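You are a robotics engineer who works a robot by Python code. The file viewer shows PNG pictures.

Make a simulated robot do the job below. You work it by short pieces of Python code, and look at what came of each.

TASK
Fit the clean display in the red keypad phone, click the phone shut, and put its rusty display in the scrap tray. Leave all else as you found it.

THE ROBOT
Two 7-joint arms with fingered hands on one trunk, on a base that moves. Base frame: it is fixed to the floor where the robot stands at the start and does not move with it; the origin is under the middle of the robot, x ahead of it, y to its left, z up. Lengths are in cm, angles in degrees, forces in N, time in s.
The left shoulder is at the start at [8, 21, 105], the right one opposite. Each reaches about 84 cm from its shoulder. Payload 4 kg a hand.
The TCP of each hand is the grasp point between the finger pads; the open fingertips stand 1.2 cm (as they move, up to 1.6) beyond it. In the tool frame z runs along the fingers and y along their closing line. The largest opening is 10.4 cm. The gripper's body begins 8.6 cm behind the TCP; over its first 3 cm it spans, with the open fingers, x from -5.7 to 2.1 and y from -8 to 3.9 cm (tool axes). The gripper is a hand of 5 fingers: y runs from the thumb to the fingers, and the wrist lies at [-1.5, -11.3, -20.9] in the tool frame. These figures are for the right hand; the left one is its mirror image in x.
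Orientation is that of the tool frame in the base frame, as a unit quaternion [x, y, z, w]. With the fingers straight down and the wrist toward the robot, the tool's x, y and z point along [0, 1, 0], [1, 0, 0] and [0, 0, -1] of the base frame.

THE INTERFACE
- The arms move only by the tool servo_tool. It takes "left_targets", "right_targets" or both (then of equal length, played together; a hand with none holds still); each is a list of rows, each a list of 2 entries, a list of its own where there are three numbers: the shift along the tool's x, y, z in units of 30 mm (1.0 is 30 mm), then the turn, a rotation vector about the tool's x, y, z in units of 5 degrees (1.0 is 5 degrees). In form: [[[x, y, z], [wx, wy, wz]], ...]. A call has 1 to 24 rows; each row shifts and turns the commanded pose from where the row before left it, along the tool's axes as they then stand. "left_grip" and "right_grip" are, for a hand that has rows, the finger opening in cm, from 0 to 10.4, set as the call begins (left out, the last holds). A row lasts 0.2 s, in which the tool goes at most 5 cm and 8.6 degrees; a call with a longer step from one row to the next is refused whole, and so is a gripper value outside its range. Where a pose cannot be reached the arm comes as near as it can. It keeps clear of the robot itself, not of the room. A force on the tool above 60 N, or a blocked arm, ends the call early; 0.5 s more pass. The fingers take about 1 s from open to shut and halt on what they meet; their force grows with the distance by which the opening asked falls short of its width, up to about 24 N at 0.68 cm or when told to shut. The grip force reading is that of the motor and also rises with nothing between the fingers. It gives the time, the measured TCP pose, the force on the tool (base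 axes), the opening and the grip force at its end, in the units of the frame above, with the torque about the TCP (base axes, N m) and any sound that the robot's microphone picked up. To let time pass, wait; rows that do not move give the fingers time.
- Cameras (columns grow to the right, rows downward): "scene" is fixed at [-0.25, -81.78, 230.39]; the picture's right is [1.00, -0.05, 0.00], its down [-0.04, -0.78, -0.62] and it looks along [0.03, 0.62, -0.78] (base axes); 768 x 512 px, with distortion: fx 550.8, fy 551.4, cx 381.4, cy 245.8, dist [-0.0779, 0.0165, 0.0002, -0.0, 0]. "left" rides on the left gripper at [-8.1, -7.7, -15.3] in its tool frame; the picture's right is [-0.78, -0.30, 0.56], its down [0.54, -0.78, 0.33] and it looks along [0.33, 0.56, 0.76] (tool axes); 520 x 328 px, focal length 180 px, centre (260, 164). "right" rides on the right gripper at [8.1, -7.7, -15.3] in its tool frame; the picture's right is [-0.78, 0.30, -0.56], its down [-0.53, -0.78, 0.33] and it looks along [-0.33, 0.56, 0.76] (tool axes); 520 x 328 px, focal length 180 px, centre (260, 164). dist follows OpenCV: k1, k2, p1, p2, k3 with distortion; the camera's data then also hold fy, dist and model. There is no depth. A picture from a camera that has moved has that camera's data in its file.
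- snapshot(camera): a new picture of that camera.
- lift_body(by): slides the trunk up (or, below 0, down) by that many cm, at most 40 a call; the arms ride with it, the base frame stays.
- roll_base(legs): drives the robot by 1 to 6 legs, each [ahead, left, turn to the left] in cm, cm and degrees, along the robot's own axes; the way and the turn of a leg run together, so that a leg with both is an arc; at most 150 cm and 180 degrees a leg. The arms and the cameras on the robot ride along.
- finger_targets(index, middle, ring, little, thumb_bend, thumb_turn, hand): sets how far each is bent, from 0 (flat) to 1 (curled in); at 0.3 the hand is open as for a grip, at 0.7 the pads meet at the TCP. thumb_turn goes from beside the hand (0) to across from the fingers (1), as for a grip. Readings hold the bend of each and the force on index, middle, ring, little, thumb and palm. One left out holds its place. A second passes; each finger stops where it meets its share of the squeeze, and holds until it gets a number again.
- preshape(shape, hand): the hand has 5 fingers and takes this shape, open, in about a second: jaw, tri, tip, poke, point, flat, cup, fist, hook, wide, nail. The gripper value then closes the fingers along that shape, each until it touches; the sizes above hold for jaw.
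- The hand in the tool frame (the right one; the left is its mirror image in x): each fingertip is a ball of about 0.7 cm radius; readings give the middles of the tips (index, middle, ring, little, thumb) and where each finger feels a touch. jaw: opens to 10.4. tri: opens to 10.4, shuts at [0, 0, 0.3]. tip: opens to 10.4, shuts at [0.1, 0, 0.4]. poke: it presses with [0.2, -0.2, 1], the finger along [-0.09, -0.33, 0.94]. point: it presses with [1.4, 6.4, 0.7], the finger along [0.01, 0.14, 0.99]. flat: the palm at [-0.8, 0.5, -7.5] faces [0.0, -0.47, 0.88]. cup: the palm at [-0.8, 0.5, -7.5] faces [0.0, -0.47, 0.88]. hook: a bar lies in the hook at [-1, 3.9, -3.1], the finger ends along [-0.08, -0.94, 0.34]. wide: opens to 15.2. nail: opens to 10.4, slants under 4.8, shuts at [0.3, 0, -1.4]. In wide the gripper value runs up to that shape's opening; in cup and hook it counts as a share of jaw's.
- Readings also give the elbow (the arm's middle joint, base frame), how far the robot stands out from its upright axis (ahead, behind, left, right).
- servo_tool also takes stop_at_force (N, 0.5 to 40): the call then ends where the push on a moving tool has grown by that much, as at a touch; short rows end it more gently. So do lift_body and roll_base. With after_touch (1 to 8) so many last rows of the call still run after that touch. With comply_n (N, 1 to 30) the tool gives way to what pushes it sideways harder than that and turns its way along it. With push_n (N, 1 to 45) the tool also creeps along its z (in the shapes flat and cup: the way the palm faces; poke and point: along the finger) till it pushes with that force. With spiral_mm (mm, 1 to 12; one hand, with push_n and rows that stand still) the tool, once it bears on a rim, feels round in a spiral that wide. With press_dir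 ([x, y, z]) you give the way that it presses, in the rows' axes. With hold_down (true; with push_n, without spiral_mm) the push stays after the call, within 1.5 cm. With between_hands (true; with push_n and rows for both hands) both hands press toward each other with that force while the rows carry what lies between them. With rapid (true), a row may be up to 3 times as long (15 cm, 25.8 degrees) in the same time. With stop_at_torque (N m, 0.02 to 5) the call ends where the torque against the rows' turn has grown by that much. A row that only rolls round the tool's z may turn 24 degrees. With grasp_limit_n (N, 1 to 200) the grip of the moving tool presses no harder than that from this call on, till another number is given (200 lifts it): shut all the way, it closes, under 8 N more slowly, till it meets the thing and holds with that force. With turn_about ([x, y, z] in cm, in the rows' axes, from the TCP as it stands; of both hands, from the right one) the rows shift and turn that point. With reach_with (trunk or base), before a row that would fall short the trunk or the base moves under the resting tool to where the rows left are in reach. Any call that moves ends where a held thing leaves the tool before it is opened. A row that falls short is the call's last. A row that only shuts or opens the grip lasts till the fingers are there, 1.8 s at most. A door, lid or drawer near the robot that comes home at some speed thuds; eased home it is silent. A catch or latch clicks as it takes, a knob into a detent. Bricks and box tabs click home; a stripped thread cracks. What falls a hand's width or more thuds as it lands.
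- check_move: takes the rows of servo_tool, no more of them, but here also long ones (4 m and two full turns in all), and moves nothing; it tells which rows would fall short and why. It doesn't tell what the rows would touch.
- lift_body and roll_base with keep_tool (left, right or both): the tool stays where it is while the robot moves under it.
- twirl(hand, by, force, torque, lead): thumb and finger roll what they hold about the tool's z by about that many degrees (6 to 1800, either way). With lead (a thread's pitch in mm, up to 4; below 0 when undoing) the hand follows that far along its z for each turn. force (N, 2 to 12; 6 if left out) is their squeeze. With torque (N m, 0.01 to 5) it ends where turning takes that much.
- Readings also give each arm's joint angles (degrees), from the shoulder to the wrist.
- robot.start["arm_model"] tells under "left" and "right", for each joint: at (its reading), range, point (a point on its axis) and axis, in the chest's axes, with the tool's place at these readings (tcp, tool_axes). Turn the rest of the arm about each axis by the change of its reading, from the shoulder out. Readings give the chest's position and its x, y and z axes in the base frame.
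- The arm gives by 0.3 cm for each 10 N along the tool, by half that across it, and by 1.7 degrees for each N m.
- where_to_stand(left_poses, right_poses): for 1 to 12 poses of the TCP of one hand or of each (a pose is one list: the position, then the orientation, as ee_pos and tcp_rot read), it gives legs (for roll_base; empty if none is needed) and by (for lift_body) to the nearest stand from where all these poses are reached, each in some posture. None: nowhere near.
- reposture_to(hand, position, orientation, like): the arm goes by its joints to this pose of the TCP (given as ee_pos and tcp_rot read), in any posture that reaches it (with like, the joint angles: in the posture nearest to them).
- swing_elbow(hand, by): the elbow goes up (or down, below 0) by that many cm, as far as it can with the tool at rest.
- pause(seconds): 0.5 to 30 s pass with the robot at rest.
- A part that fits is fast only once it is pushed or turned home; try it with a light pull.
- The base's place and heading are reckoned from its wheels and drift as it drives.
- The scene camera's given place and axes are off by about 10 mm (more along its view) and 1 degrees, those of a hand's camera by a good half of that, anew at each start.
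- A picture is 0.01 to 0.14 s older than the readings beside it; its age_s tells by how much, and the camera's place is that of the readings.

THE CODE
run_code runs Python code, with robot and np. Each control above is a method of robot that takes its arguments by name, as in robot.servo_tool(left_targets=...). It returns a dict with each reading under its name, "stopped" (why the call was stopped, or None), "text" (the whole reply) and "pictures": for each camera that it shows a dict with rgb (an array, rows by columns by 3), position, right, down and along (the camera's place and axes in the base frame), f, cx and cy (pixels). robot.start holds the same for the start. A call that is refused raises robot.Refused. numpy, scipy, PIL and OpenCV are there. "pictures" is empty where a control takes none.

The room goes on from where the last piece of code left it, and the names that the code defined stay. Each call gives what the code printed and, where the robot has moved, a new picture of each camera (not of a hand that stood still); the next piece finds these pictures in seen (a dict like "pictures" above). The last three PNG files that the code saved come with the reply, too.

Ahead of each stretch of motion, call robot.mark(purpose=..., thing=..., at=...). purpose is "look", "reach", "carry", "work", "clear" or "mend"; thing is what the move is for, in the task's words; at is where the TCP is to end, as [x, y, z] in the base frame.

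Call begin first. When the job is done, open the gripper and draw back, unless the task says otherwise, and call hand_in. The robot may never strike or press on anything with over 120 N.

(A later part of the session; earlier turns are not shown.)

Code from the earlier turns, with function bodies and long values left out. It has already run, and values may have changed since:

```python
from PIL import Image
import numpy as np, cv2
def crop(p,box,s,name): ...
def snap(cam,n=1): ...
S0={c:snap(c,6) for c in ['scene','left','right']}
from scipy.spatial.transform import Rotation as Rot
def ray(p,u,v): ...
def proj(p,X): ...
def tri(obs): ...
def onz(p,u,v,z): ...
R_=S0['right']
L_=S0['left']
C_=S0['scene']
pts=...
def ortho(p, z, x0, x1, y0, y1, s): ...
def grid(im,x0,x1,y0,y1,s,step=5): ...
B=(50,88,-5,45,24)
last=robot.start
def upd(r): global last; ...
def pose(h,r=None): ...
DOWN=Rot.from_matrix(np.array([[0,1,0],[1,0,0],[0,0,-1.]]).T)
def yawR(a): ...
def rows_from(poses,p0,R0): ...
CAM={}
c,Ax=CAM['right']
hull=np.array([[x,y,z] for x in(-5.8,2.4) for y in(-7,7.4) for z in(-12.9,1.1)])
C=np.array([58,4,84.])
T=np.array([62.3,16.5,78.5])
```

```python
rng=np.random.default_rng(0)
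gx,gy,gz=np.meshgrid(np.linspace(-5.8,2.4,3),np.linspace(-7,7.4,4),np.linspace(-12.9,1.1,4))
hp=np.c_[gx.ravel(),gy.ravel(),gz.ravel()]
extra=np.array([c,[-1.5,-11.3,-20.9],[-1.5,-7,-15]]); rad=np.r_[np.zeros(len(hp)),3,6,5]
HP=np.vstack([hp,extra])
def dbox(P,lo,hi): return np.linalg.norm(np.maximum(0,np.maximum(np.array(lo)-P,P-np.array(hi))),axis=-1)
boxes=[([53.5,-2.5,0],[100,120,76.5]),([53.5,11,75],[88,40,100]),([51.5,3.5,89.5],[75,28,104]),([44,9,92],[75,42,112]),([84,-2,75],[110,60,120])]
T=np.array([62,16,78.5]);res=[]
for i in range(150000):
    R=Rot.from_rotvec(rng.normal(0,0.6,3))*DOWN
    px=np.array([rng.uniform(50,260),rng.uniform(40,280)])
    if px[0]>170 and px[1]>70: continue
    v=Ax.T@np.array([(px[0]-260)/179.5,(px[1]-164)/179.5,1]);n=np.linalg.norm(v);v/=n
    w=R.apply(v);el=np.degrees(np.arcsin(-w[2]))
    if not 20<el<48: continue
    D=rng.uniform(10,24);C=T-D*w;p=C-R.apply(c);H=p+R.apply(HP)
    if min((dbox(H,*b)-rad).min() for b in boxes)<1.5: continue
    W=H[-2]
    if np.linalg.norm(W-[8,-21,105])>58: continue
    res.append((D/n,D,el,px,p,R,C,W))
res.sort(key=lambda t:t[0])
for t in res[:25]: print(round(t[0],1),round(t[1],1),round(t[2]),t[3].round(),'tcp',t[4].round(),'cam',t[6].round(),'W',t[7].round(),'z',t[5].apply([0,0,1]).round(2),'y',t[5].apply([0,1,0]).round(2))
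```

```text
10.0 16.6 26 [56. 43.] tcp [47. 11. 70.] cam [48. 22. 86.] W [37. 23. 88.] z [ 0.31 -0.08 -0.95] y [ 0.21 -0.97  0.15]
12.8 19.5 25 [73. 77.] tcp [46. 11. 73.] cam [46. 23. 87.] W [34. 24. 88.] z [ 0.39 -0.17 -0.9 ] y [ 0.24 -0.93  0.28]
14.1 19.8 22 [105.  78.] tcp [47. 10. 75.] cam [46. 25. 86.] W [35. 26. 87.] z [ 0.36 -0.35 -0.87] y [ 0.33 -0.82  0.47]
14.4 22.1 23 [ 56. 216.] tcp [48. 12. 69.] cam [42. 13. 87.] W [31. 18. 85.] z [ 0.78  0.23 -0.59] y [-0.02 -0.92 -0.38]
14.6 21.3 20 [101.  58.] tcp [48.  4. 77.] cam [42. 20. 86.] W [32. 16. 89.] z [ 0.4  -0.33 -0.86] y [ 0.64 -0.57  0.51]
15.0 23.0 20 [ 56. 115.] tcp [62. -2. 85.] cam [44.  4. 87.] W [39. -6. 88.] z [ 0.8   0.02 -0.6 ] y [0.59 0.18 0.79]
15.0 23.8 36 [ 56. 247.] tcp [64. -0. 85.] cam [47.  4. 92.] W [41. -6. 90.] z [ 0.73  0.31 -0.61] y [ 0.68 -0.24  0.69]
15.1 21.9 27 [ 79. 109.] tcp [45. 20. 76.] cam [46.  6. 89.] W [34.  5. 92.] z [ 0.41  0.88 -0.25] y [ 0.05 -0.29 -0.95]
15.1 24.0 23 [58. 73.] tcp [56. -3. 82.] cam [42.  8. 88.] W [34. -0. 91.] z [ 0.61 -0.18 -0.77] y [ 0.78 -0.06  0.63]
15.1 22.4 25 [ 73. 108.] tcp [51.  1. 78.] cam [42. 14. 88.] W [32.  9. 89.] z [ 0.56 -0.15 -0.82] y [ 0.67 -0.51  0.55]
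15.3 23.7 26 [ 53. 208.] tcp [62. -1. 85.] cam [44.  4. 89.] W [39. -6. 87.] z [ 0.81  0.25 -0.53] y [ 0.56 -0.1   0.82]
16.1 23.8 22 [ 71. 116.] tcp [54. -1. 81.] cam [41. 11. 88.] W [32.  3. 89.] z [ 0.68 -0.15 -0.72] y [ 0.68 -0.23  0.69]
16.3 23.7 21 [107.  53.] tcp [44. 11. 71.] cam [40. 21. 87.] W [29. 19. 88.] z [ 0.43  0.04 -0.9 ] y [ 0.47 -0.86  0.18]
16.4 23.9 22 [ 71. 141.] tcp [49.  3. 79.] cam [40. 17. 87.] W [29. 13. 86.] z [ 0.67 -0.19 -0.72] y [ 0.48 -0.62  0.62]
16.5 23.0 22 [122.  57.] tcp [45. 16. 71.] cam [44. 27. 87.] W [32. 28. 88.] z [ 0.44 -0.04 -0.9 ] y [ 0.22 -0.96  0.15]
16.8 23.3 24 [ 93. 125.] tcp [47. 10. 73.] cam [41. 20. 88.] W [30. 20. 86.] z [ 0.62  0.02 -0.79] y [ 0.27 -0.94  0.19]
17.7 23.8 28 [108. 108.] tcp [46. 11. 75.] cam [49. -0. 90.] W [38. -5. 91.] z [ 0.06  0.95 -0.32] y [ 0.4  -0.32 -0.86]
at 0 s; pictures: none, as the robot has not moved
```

```python
from scipy.spatial.transform import Slerp
def plan(h,pts,R1=None,v=12.,n=None,start=None,wmax=25.,round_=0.0):
    """smooth path from the present pose through pts; v = mean speed cm/s"""
    p0,R0=start or pose(h)
    R1=R0 if R1 is None else R1
    Pn=np.vstack([p0]+[np.array(q,float) for q in pts])
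    if round_>0 and len(Pn)>2:
        Q=[Pn[0]]
        for i in range(1,len(Pn)-1):
            a,b,c_=Pn[i-1],Pn[i],Pn[i+1]
            la,lc=np.linalg.norm(a-b),np.linalg.norm(c_-b)
            s=b+(a-b)/la*min(round_,la*0.5); e=b+(c_-b)/lc*min(round_,lc*0.5)
            for t in np.linspace(0,1,9): Q.append((1-t)**2*s+2*t*(1-t)*b+t*t*e)
        Q.append(Pn[-1]); Pn=np.array(Q)
    s=np.r_[0,np.cumsum(np.linalg.norm(np.diff(Pn,axis=0),axis=1)+1e-9)]
    ang=np.degrees((R0.inv()*R1).magnitude())
    if n is None: n=int(min(24,max(2,np.ceil(s[-1]/v/0.2),np.ceil(ang/wmax/0.2))))
    t=np.arange(1,n+1)/n; u=t*t*(3-2*t) if n>2 else t
    sl=Slerp([0,1],Rot.concatenate([R0,R1]))
    poses=[(np.array([np.interp(x*s[-1],s,Pn[:,k]) for k in range(3)]),sl(min(1,x))) for x in u]
    return rows_from(poses,p0,R0)
def show(r,h='left'):
    p,R=pose(h,r); e=(R*DOWN.inv()).as_rotvec(degrees=True)
    print('t',r['time'],'stop',r['stopped'],'| pos',p,'rot',e.round(2),'F',r[h+'_wrist_force'],'T',r[h+'_wrist_torque'],'gap',r[h+'_finger_gap'],'gf',r[h+'_grip_force'],'ff',r.get(h+'_finger forces'))
    known=('time','left_','right_','trunk','robot x','stands','chest')
    for l in r['text'].split('\n'):
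        if l and not l.startswith(known): print('   >',l)
def go(h,pts,R1=None,grip=None,v=12.,n=None,round_=0.0,tail=0,**kw):
    rows=plan(h,pts,R1,v,n,round_=round_)+[[[0,0,0],[0,0,0]]]*tail
    a={h+'_targets':rows}
    if grip is not None: a[h+'_grip']=grip
    r=upd(robot.servo_tool(**a,**kw)); show(r,h); return r
LOG=[]
def look(h='left',n=4,tag=''):
    p=snap(h,n); p['tcp'],p['R']=pose(h); p['tips']=np.array(last[h+'_fingertips']); p['tag']=tag; p['h']=h; p['gap']=last[h+'_finger_gap']
    LOG.append(p); return p
L0=dict(L_); L0['tcp'],L0['R']=pose('left',robot.start); L0['tips']=np.array(robot.start['left_fingertips']);L0['tag']='start';L0['h']='left';LOG.append(L0)
for tgt in [(62.3,18,78.5),(80,19,76.5),(79,32,76.5),(72,32,76.5)]:
    print(robot.check_move(left_targets=plan('left',[tgt],yawR(4),n=2))['text'][:300])
robot.mark(purpose='reach',thing='back cover of the red keypad phone',at=[59,21.5,85])
r=go('left',[(59,21.5,85)],yawR(4))
L1=look(tag='approach')
crop(L1,(200,40,460,220),5,'a.png')
print(r['left_joint angles'],r['left_elbow'])
```

```text
every row is in reach
left fingertips at the last pose, as now bent (base frame): [[68.0, 17.7, 78.4], [68.0, 19.4, 78.3], [68.0, 21.1, 78.7], [67.6, 22.6, 80.6], [56.3, 17.5, 78.4]]
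left hand would fall short: row 2 (row 2: joint 4 at its end (1 is at the shoulder); short by 1.0 cm and 0.0 degrees; no clear posture reaches the last pose from here; it does with the base 10.0 cm ahead and 0.0 to the left; it does with the tool turned by [2.0, -30.0, 0.0] degrees about the base ax
left hand would fall short: row 2 (row 2: joint 4 at its end (1 is at the shoulder); short by 1.1 cm and 0.0 degrees; no clear posture reaches the last pose from here; it does with the base 10.0 cm ahead and 0.0 to the left; it does with the tool turned by [23.0, -20.0, 0.0] degrees about the base a
every row is in reach
left fingertips at the last pose, as now bent (base frame): [[77.7, 31.7, 76.4], [77.7, 33.4, 76.4], [77.7, 35.1, 76.8], [77.3, 36.6, 78.7], [66.0, 31.5, 76.5]]
t 2.8 stop None | pos [58.77 21.37 85.14] rot [ 0.   -0.32  3.81] F [0.3, 0.2, 0.3] T [0.02, 0.02, -0.03] gap 10.35 gf 0.0 ff [0.0, 0.0, 0.1, 0.0, 0.0, 0.0]
   > left joints allow a turn about the tool's z of: [130.0, -130.0]
[40.1, 65.9, -60.8, 91.3, 39.3, -87.7, 36.7] [27.26, 39.65, 91.96]
at 3 s; pictures: scene, left, a.png
```

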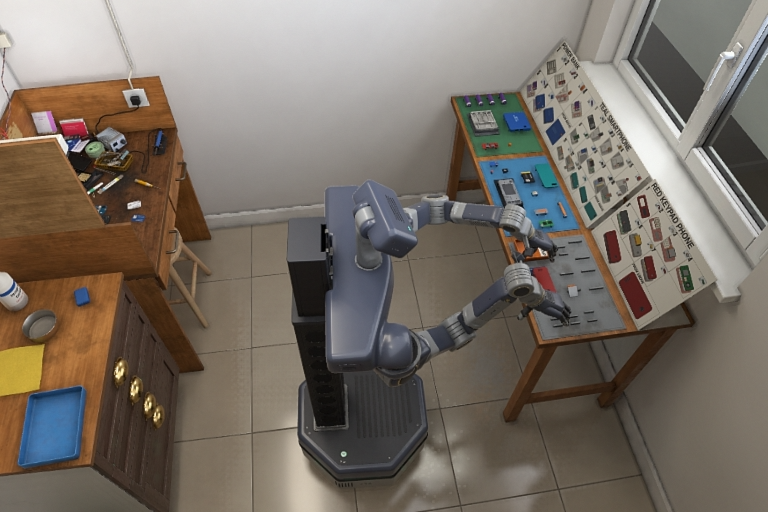

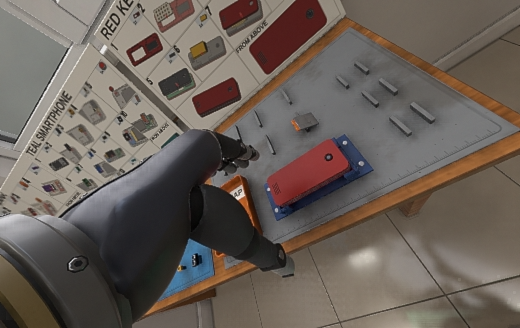

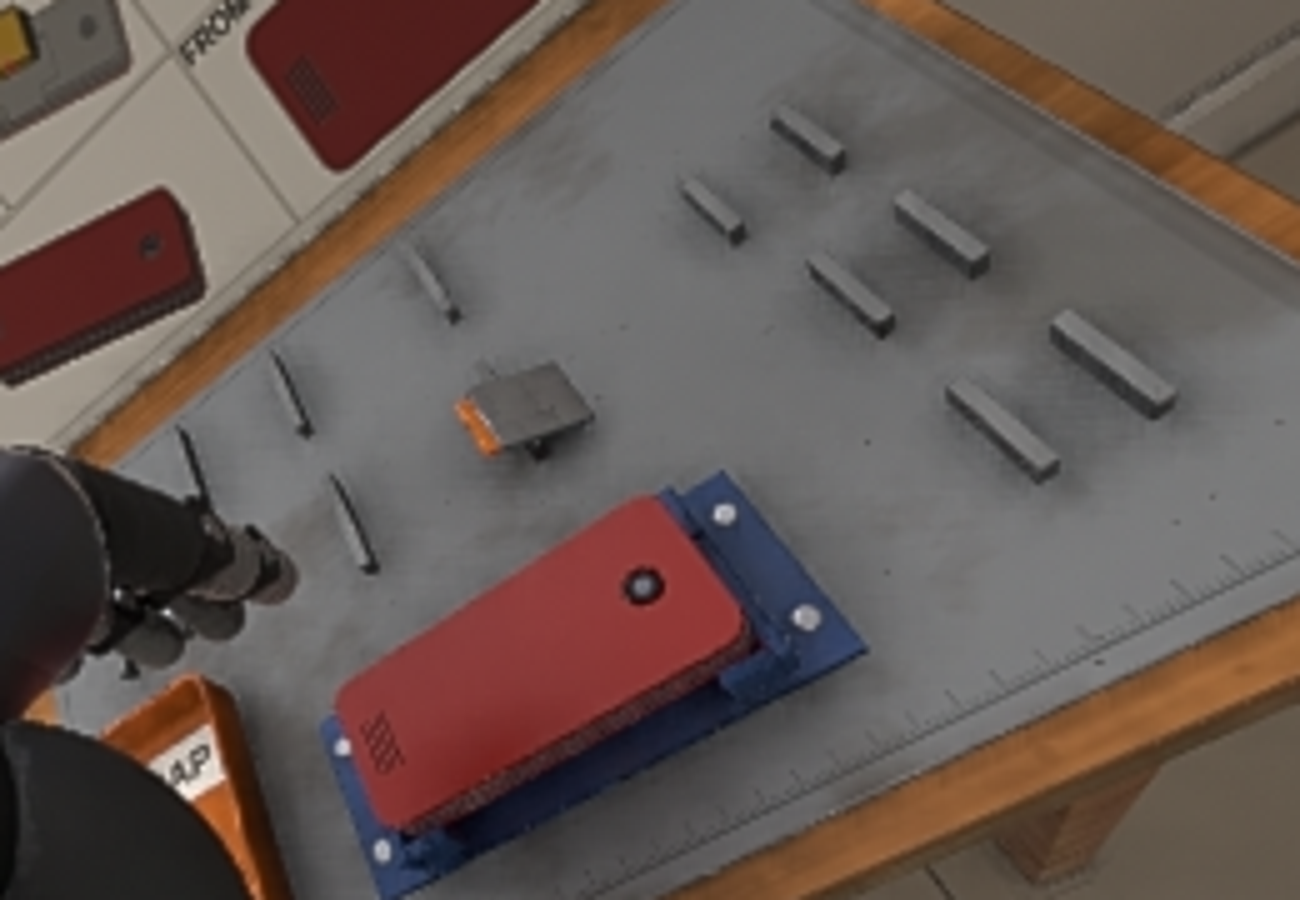

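```python
def zoom(p,box,s,marks=None,name=None,gamma=1.0,interp=cv2.INTER_CUBIC,ticks=10):
    x0,y0,x1,y1=box
    im=p['rgb'][y0:y1,x0:x1].astype(np.float32)
    im=cv2.resize(im,None,fx=s,fy=s,interpolation=interp)
    im=(255*(np.clip(im,0,255)/255)**gamma).astype(np.uint8).copy()
    if ticks:
        for u in range(int(np.ceil(x0/ticks))*ticks,x1,ticks):
            cv2.line(im,(int((u-x0)*s),0),(int((u-x0)*s),6),(255,255,0),1); cv2.putText(im,str(u),(int((u-x0)*s)-12,18),0,0.35,(255,255,0),1)
        for v in range(int(np.ceil(y0/ticks))*ticks,y1,ticks):
            cv2.line(im,(0,int((v-y0)*s)),(6,int((v-y0)*s)),(255,255,0),1); cv2.putText(im,str(v),(8,int((v-y0)*s)+4),0,0.35,(255,255,0),1)
    for m in marks or []:
        col=m[-1] if isinstance(m[-1],tuple) else (0,255,0)
        if m[0]=='c': cv2.circle(im,(int((m[1][0]-x0)*s*16-8),int((m[1][1]-y0)*s*16-8)),int(m[2]*s*16),col,1,cv2.LINE_AA,4)
        if m[0]=='l': cv2.polylines(im,[((np.array(m[1])-[x0,y0])*s*16-8).astype(np.int32)],m[2],col,1,cv2.LINE_AA,4)
    if name: Image.fromarray(im).save(name)
    return im
def tipmarks(p,r=0.7):
    X=p['tcp']+p['R'].apply(p['tips']); uv=proj(p,X); z=(X-p['position'])@p['along']
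    return [('c',uv[i],r*p['f']/z[i]) for i in range(5)]
zoom(L1,(215,125,305,290),7,tipmarks(L1),'a.png',0.6)
zoom(L1,(260,128,380,226),11,None,'b.png',0.7)
zoom(L1,(70,0,330,125),5,None,'c.png',0.8);
```

```text
at 3 s; pictures: a.png, b.png, c.png
```

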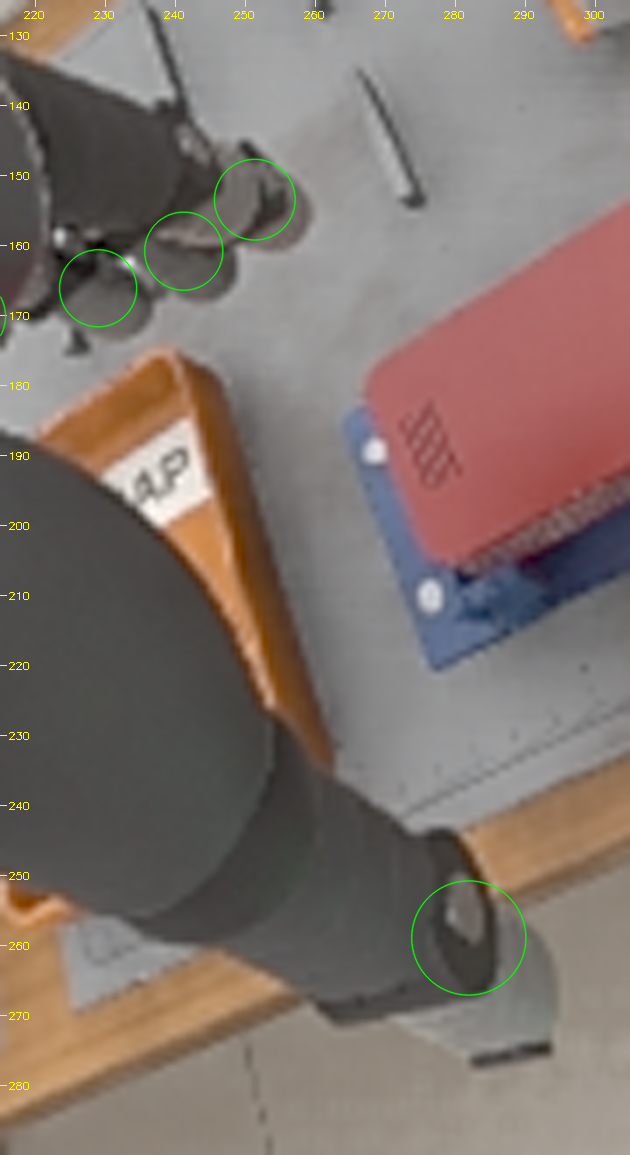

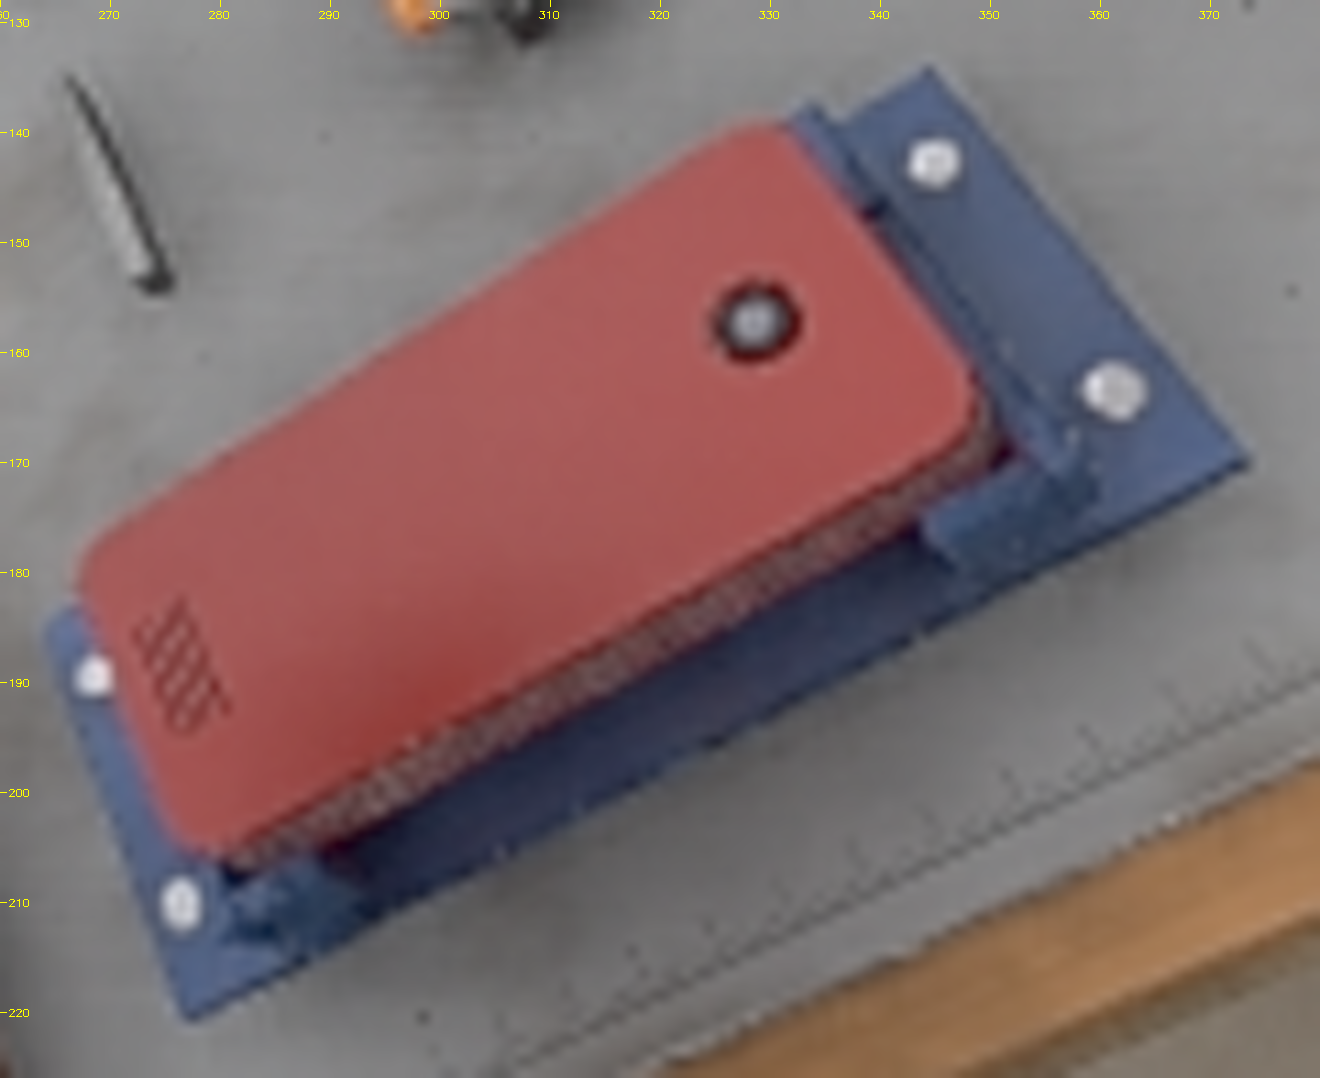

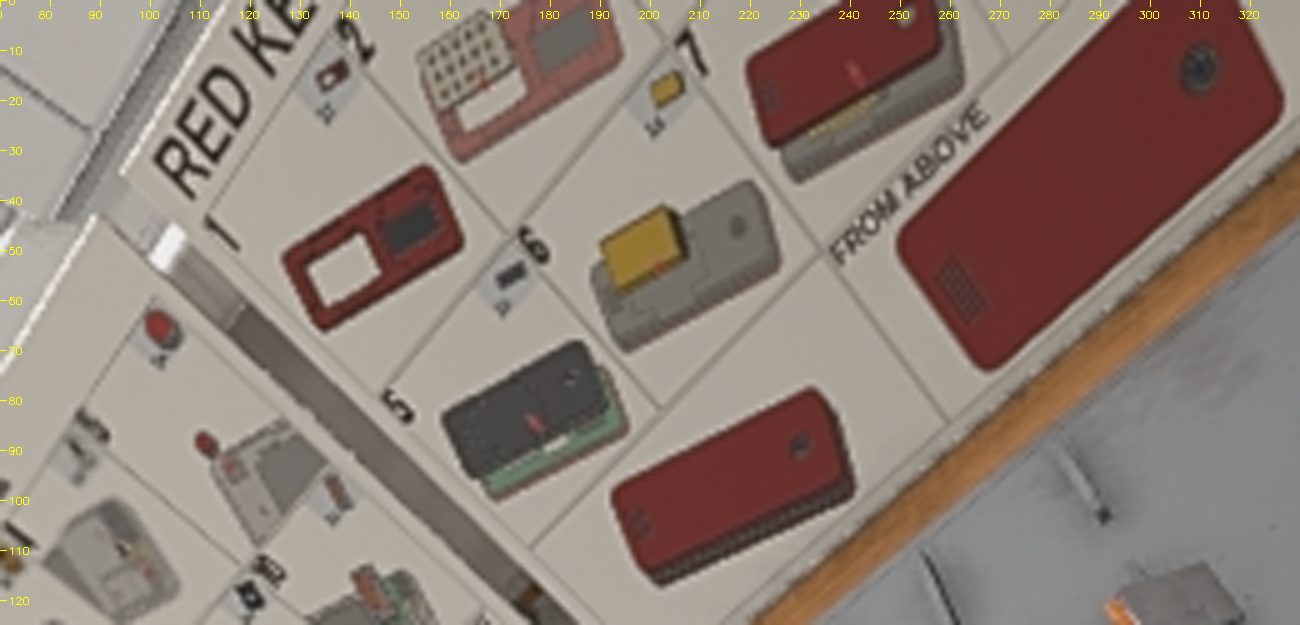

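```python
robot.mark(purpose='reach',thing='back cover of the red keypad phone',at=[63.8,21.4,85.1])
r=upd(robot.roll_base(legs=[[5,0,0]])); show(r); print(r['robot x, y, heading'],r['right_ee_pos'])
L2=look(tag='after roll'); R2=look('right',tag='right after roll')
zoom(L2,(220,70,440,240),6,None,'a.png',0.8)
zoom(R2,(20,60,200,200),7,None,'b.png',0.8);
```

```text
t 4.2 stop None | pos [63.96 21.2  84.93] rot [-0.08 -0.08  3.89] F [0.6, 0.3, 0.0] T [0.01, 0.02, -0.02] gap 10.35 gf 0.0 ff [0.1, 0.1, 0.1, 0.0, 0.0, 0.0]
[4.84, 0.09, 0.3] [57.01, -5.28, 95.11]
at 4 s; pictures: scene, right, left, a.png, b.png
```

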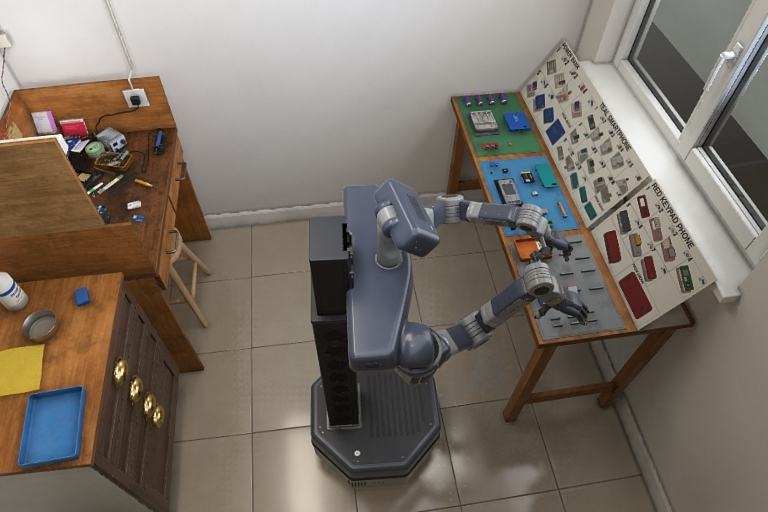

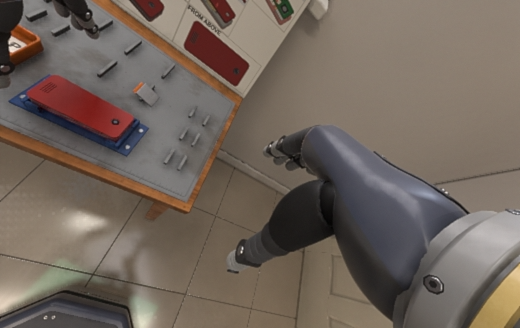

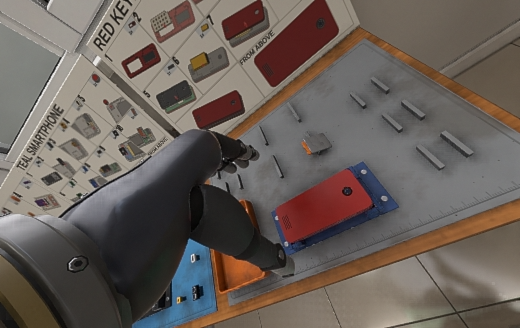

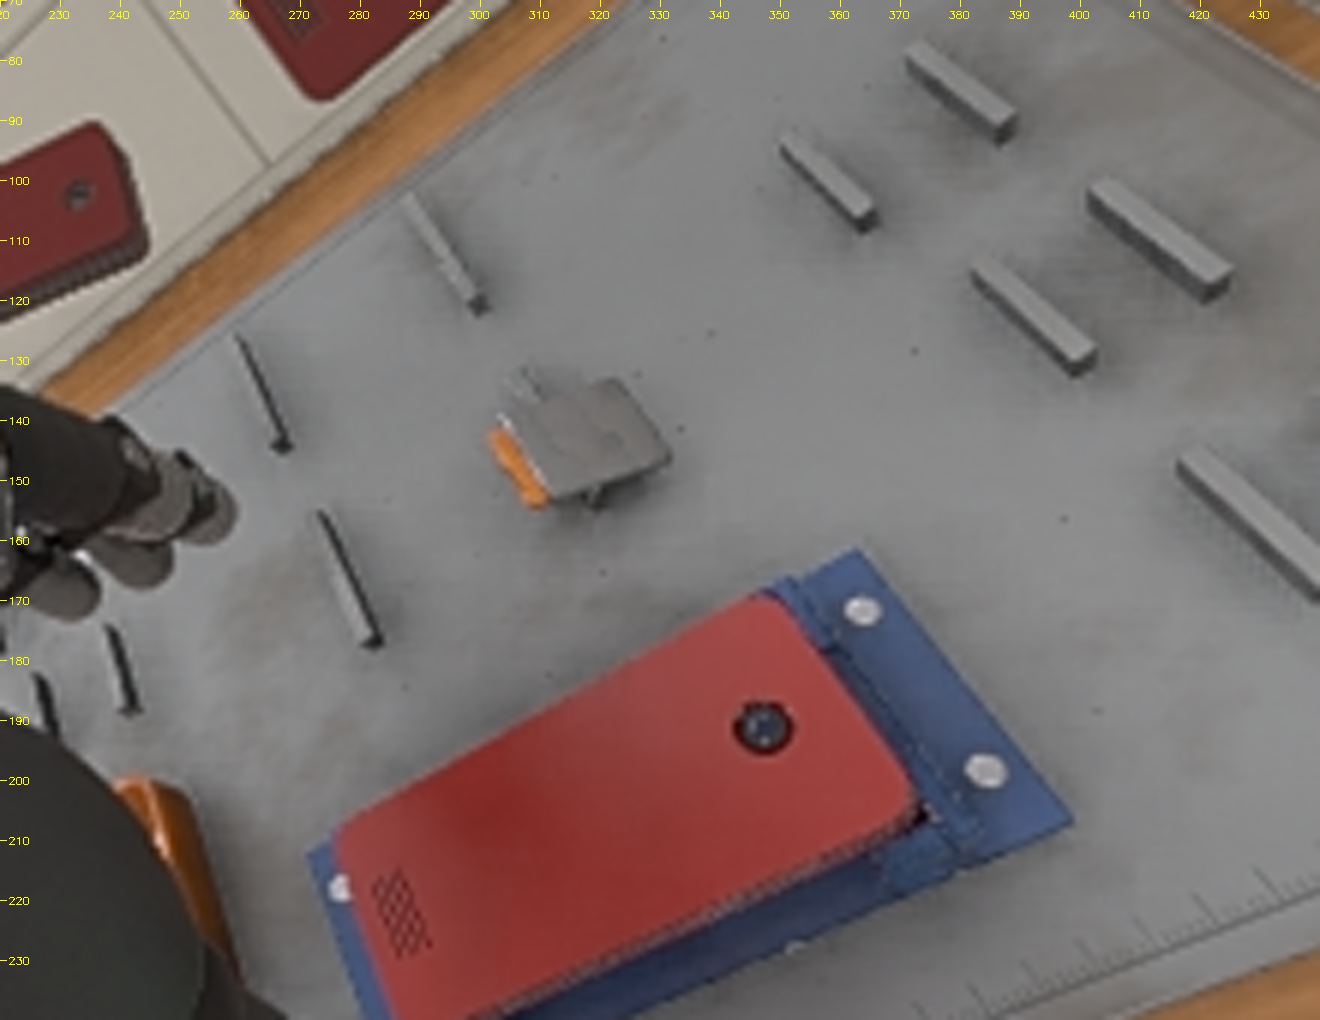

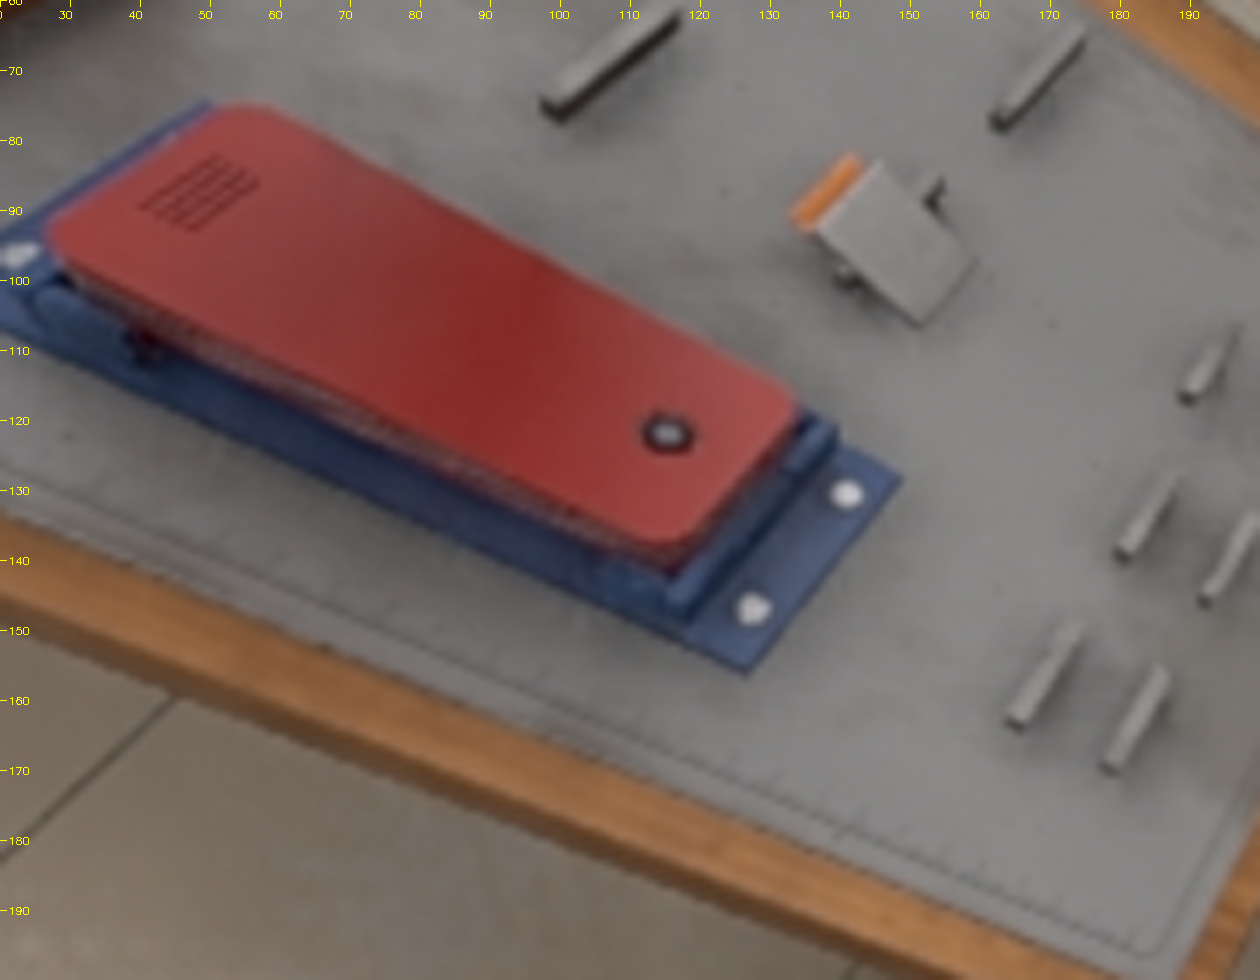

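```python
print(tri([(L0,160+1120/7,178/7),(L1,310,13.5)]), tri([(L0,160+710/7,568/7),(L1,230,89),(L2,233,102.2)]),tri([(L0,160+322/7,352/7),(L1,152.5,45.5)]),tri([(L0,160+560/7,368/7),(L1,199,49.5)]))
bp=np.array([tri(o)[0] for o in ([(L0,160+1120/7,178/7),(L1,310,13.5)],[(L0,160+710/7,568/7),(L1,230,89),(L2,233,102.2)],[(L0,160+322/7,352/7),(L1,152.5,45.5)],[(L0,160+560/7,368/7),(L1,199,49.5)])])
u_,s_,vt=np.linalg.svd(bp-bp.mean(0)); nb=vt[2]*np.sign(vt[2][2]); print(nb,s_)
print(tri([(L0,160+818/4,463/4),(L1,361.4,163.4),(L2,384.3,198.4)]),tri([(L0,160+737/4,451/4),(L1,328.8,157.2),(L2,347.2,191.2)]))
zoom(L2,(60,0,520,328),3,None,'a.png',0.8,ticks=20);
```

```text
(array([90.05,  4.43, 79.11]), [0.13, 0.13]) (array([90.26, 25.59, 78.06]), [0.12, 0.15, 0.08]) (array([98.08, 33.03, 92.63]), [0.03, 0.03]) (array([95.17, 25.68, 86.7 ]), [0.1, 0.1])
[-0.88452269  0.03192169  0.46540371] [23.72385348  8.98659082  0.3164437 ]
(array([61.3 , 10.93, 74.42]), [0.06, 0.13, 0.09]) (array([63.05, 14.  , 77.12]), [0.07, 0.12, 0.06])
at 4 s; pictures: a.png
```

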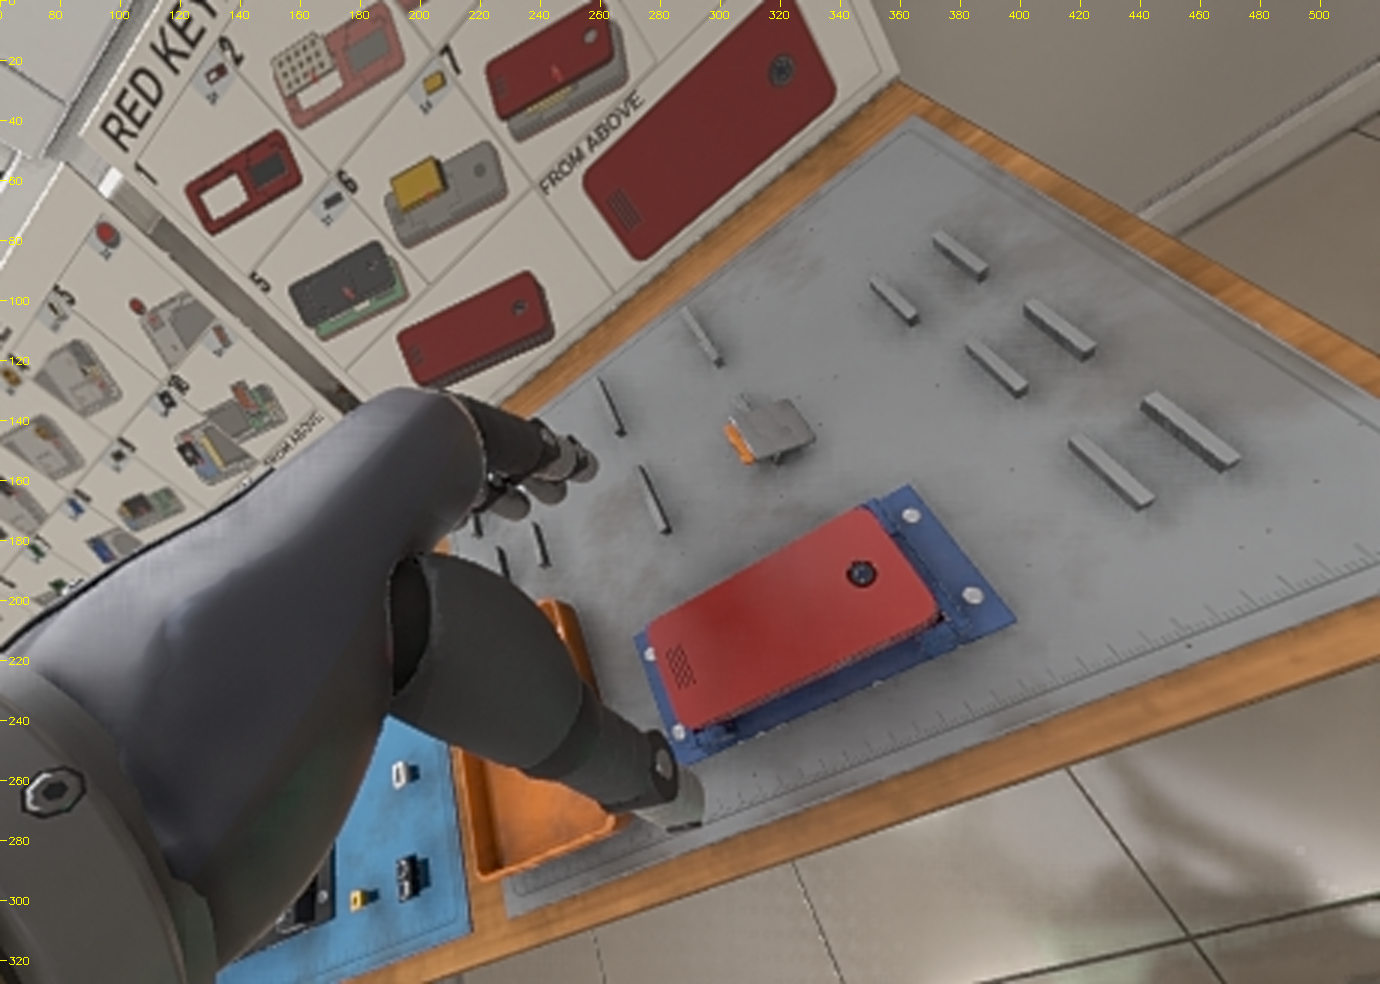

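```python
from scipy import ndimage as ndi
F0=179.5
def vcam(v):  # current best camera of a view: (position, rotation cam->world)
    return v['C'],v['Rc']
def setcam(v,C,Rc):
    v['C']=np.array(C,float);v['Rc']=Rc;M=Rc.as_matrix()
    v.setdefault('nom',(np.array(v['position']),np.array([v['right'],v['down'],v['along']])))
    v['position']=v['C'];v['right'],v['down'],v['along']=M[:,0],M[:,1],M[:,2]
HE={'left':[CAM['left'][0].copy(),Rot.from_matrix(CAM['left'][1].T)],'right':[CAM['right'][0].copy(),Rot.from_matrix(CAM['right'][1].T)]}
HE0={k:[a.copy(),b] for k,(a,b) in HE.items()}
def initcam(v):
    t,R=HE[v['h']]; setcam(v,v['tcp']+v['R'].apply(t),v['R']*R)
def samp(img,uv):
    return np.stack([ndi.map_coordinates(img[...,k],[uv[:,1]-0.5,uv[:,0]-0.5],order=3,prefilter=False,mode='nearest') for k in range(3)],1)
def spl(v):
    if 'spl' not in v:
        im=cv2.GaussianBlur(v['rgb'].astype(np.float64),(0,0),0.6)
        v['spl']=np.stack([ndi.spline_filter(im[...,k],3) for k in range(3)],2)
    return v['spl']
def rays(v,uv):
    uv=np.atleast_2d(uv)
    return np.outer((uv[:,0]-v['cx'])/v['f'],v['right'])+np.outer((uv[:,1]-v['cy'])/v['f'],v['down'])+v['along']
def onplane(v,uv,X,n):
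    d=rays(v,uv); return v['position']+d*(((X-v['position'])@n)/(d@n))[:,None]
def nrm(a):
    a=a-a.mean(0); return a/(np.linalg.norm(a)+1e-9)
def track(f,v,rad=4,minq=0.88):
    ref=f['ref'];w=f.get('w',4)
    g=np.stack(np.meshgrid(np.arange(-w,w+1.),np.arange(-w,w+1.)),-1).reshape(-1,2)
    uv=np.vstack([f['q'],f['q']+g]); Xs=onplane(ref,uv,f['X'],f['n'])
    if ((Xs-v['position'])@v['along']).min()<2: return None
    t=proj(v,Xs); c0,t=t[0],t[1:]
    if t.min()<2 or t[:,0].max()>518 or t[:,1].max()>326: return None
    A=nrm(samp(spl(ref),uv[1:])); I=spl(v)
    ds=np.stack(np.meshgrid(np.arange(-rad,rad+1.),np.arange(-rad,rad+1.)),-1).reshape(-1,2)
    Bs=samp(I,(t[None]+ds[:,None]).reshape(-1,2)).reshape(len(ds),-1,3); Bs=Bs-Bs.mean(1,keepdims=True)
    sc=(Bs*A).sum((1,2))/(np.sqrt((Bs**2).sum((1,2)))+1e-9); d=ds[sc.argmax()]
    if sc.max()<0.6: return None
    for it in range(6):
        b=nrm(samp(I,t+d)); J=np.stack([(nrm(samp(I,t+d+e))-b).ravel()/0.05 for e in ([0.05,0],[0,0.05])],1)
        st=np.linalg.lstsq(J,(A-b).ravel(),rcond=None)[0]; d=d+np.clip(st,-.6,.6)
        if np.abs(st).max()<0.01: break
    q=(nrm(samp(I,t+d))*A).sum()
    return (c0+d,q) if q>minq and np.abs(d).max()<rad+1 else None
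FE=[]
def addfeat(v,mask,planes,nmax=200,ql=0.004,md=6):
    g=cv2.GaussianBlur(cv2.cvtColor(v['rgb'],cv2.COLOR_RGB2GRAY),(0,0),0.7)
    for u,w in cv2.goodFeaturesToTrack(g,nmax,ql,md,mask=mask,blockSize=5)[:,0]:
        q=np.array([u+.5,w+.5]); X0,n=planes
        FE.append(dict(ref=v,q=q,X=onplane(v,q,X0,n)[0],n=n,obs={id(v):(v,q)}))
def polymask(P):
    m=np.zeros((328,520),np.uint8); cv2.fillPoly(m,[np.array(P,np.int32)],255); return m
for v in (L0,L1,L2): initcam(v)
ez=np.array([0,0,1.])
m=polymask([(250,135),(362,33),(515,128),(515,200),(305,272),(290,240),(268,200),(266,150)])
phone=polymask([(272,205),(347,163),(378,205),(288,250)]); disp=polymask([(297,138),(325,127),(338,148),(308,160)])
addfeat(L2,m&~phone&~disp,(np.array([0,0,74.3]),ez),150)
addfeat(L2,polymask([(92,45),(135,6),(345,6),(358,27),(225,125),(180,125)]),(bp.mean(0),nb),110,0.02)
addfeat(L2,polymask([(170,245),(205,245),(212,305),(165,315)]),(np.array([0,0,74.6]),ez),10,0.05)
for f in FE:
    for v in (L0,L1):
        o=track(f,v,5,0.85)
        if o: f['obs'][id(v)]=(v,o[0])
print(len(FE),np.bincount([len(f['obs']) for f in FE]))
for n_,v in zip('abc',(L0,L1,L2)):
    zoom(v,(60,0,520,328),2.5,[('c',f['obs'][id(v)][1],1.2) for f in FE if id(v) in f['obs'] and len(f['obs'])>1],n_+'.png',0.8,ticks=20)
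```

```text
221 [  0  10  41 170]
at 4 s; pictures: a.png, b.png, c.png
```

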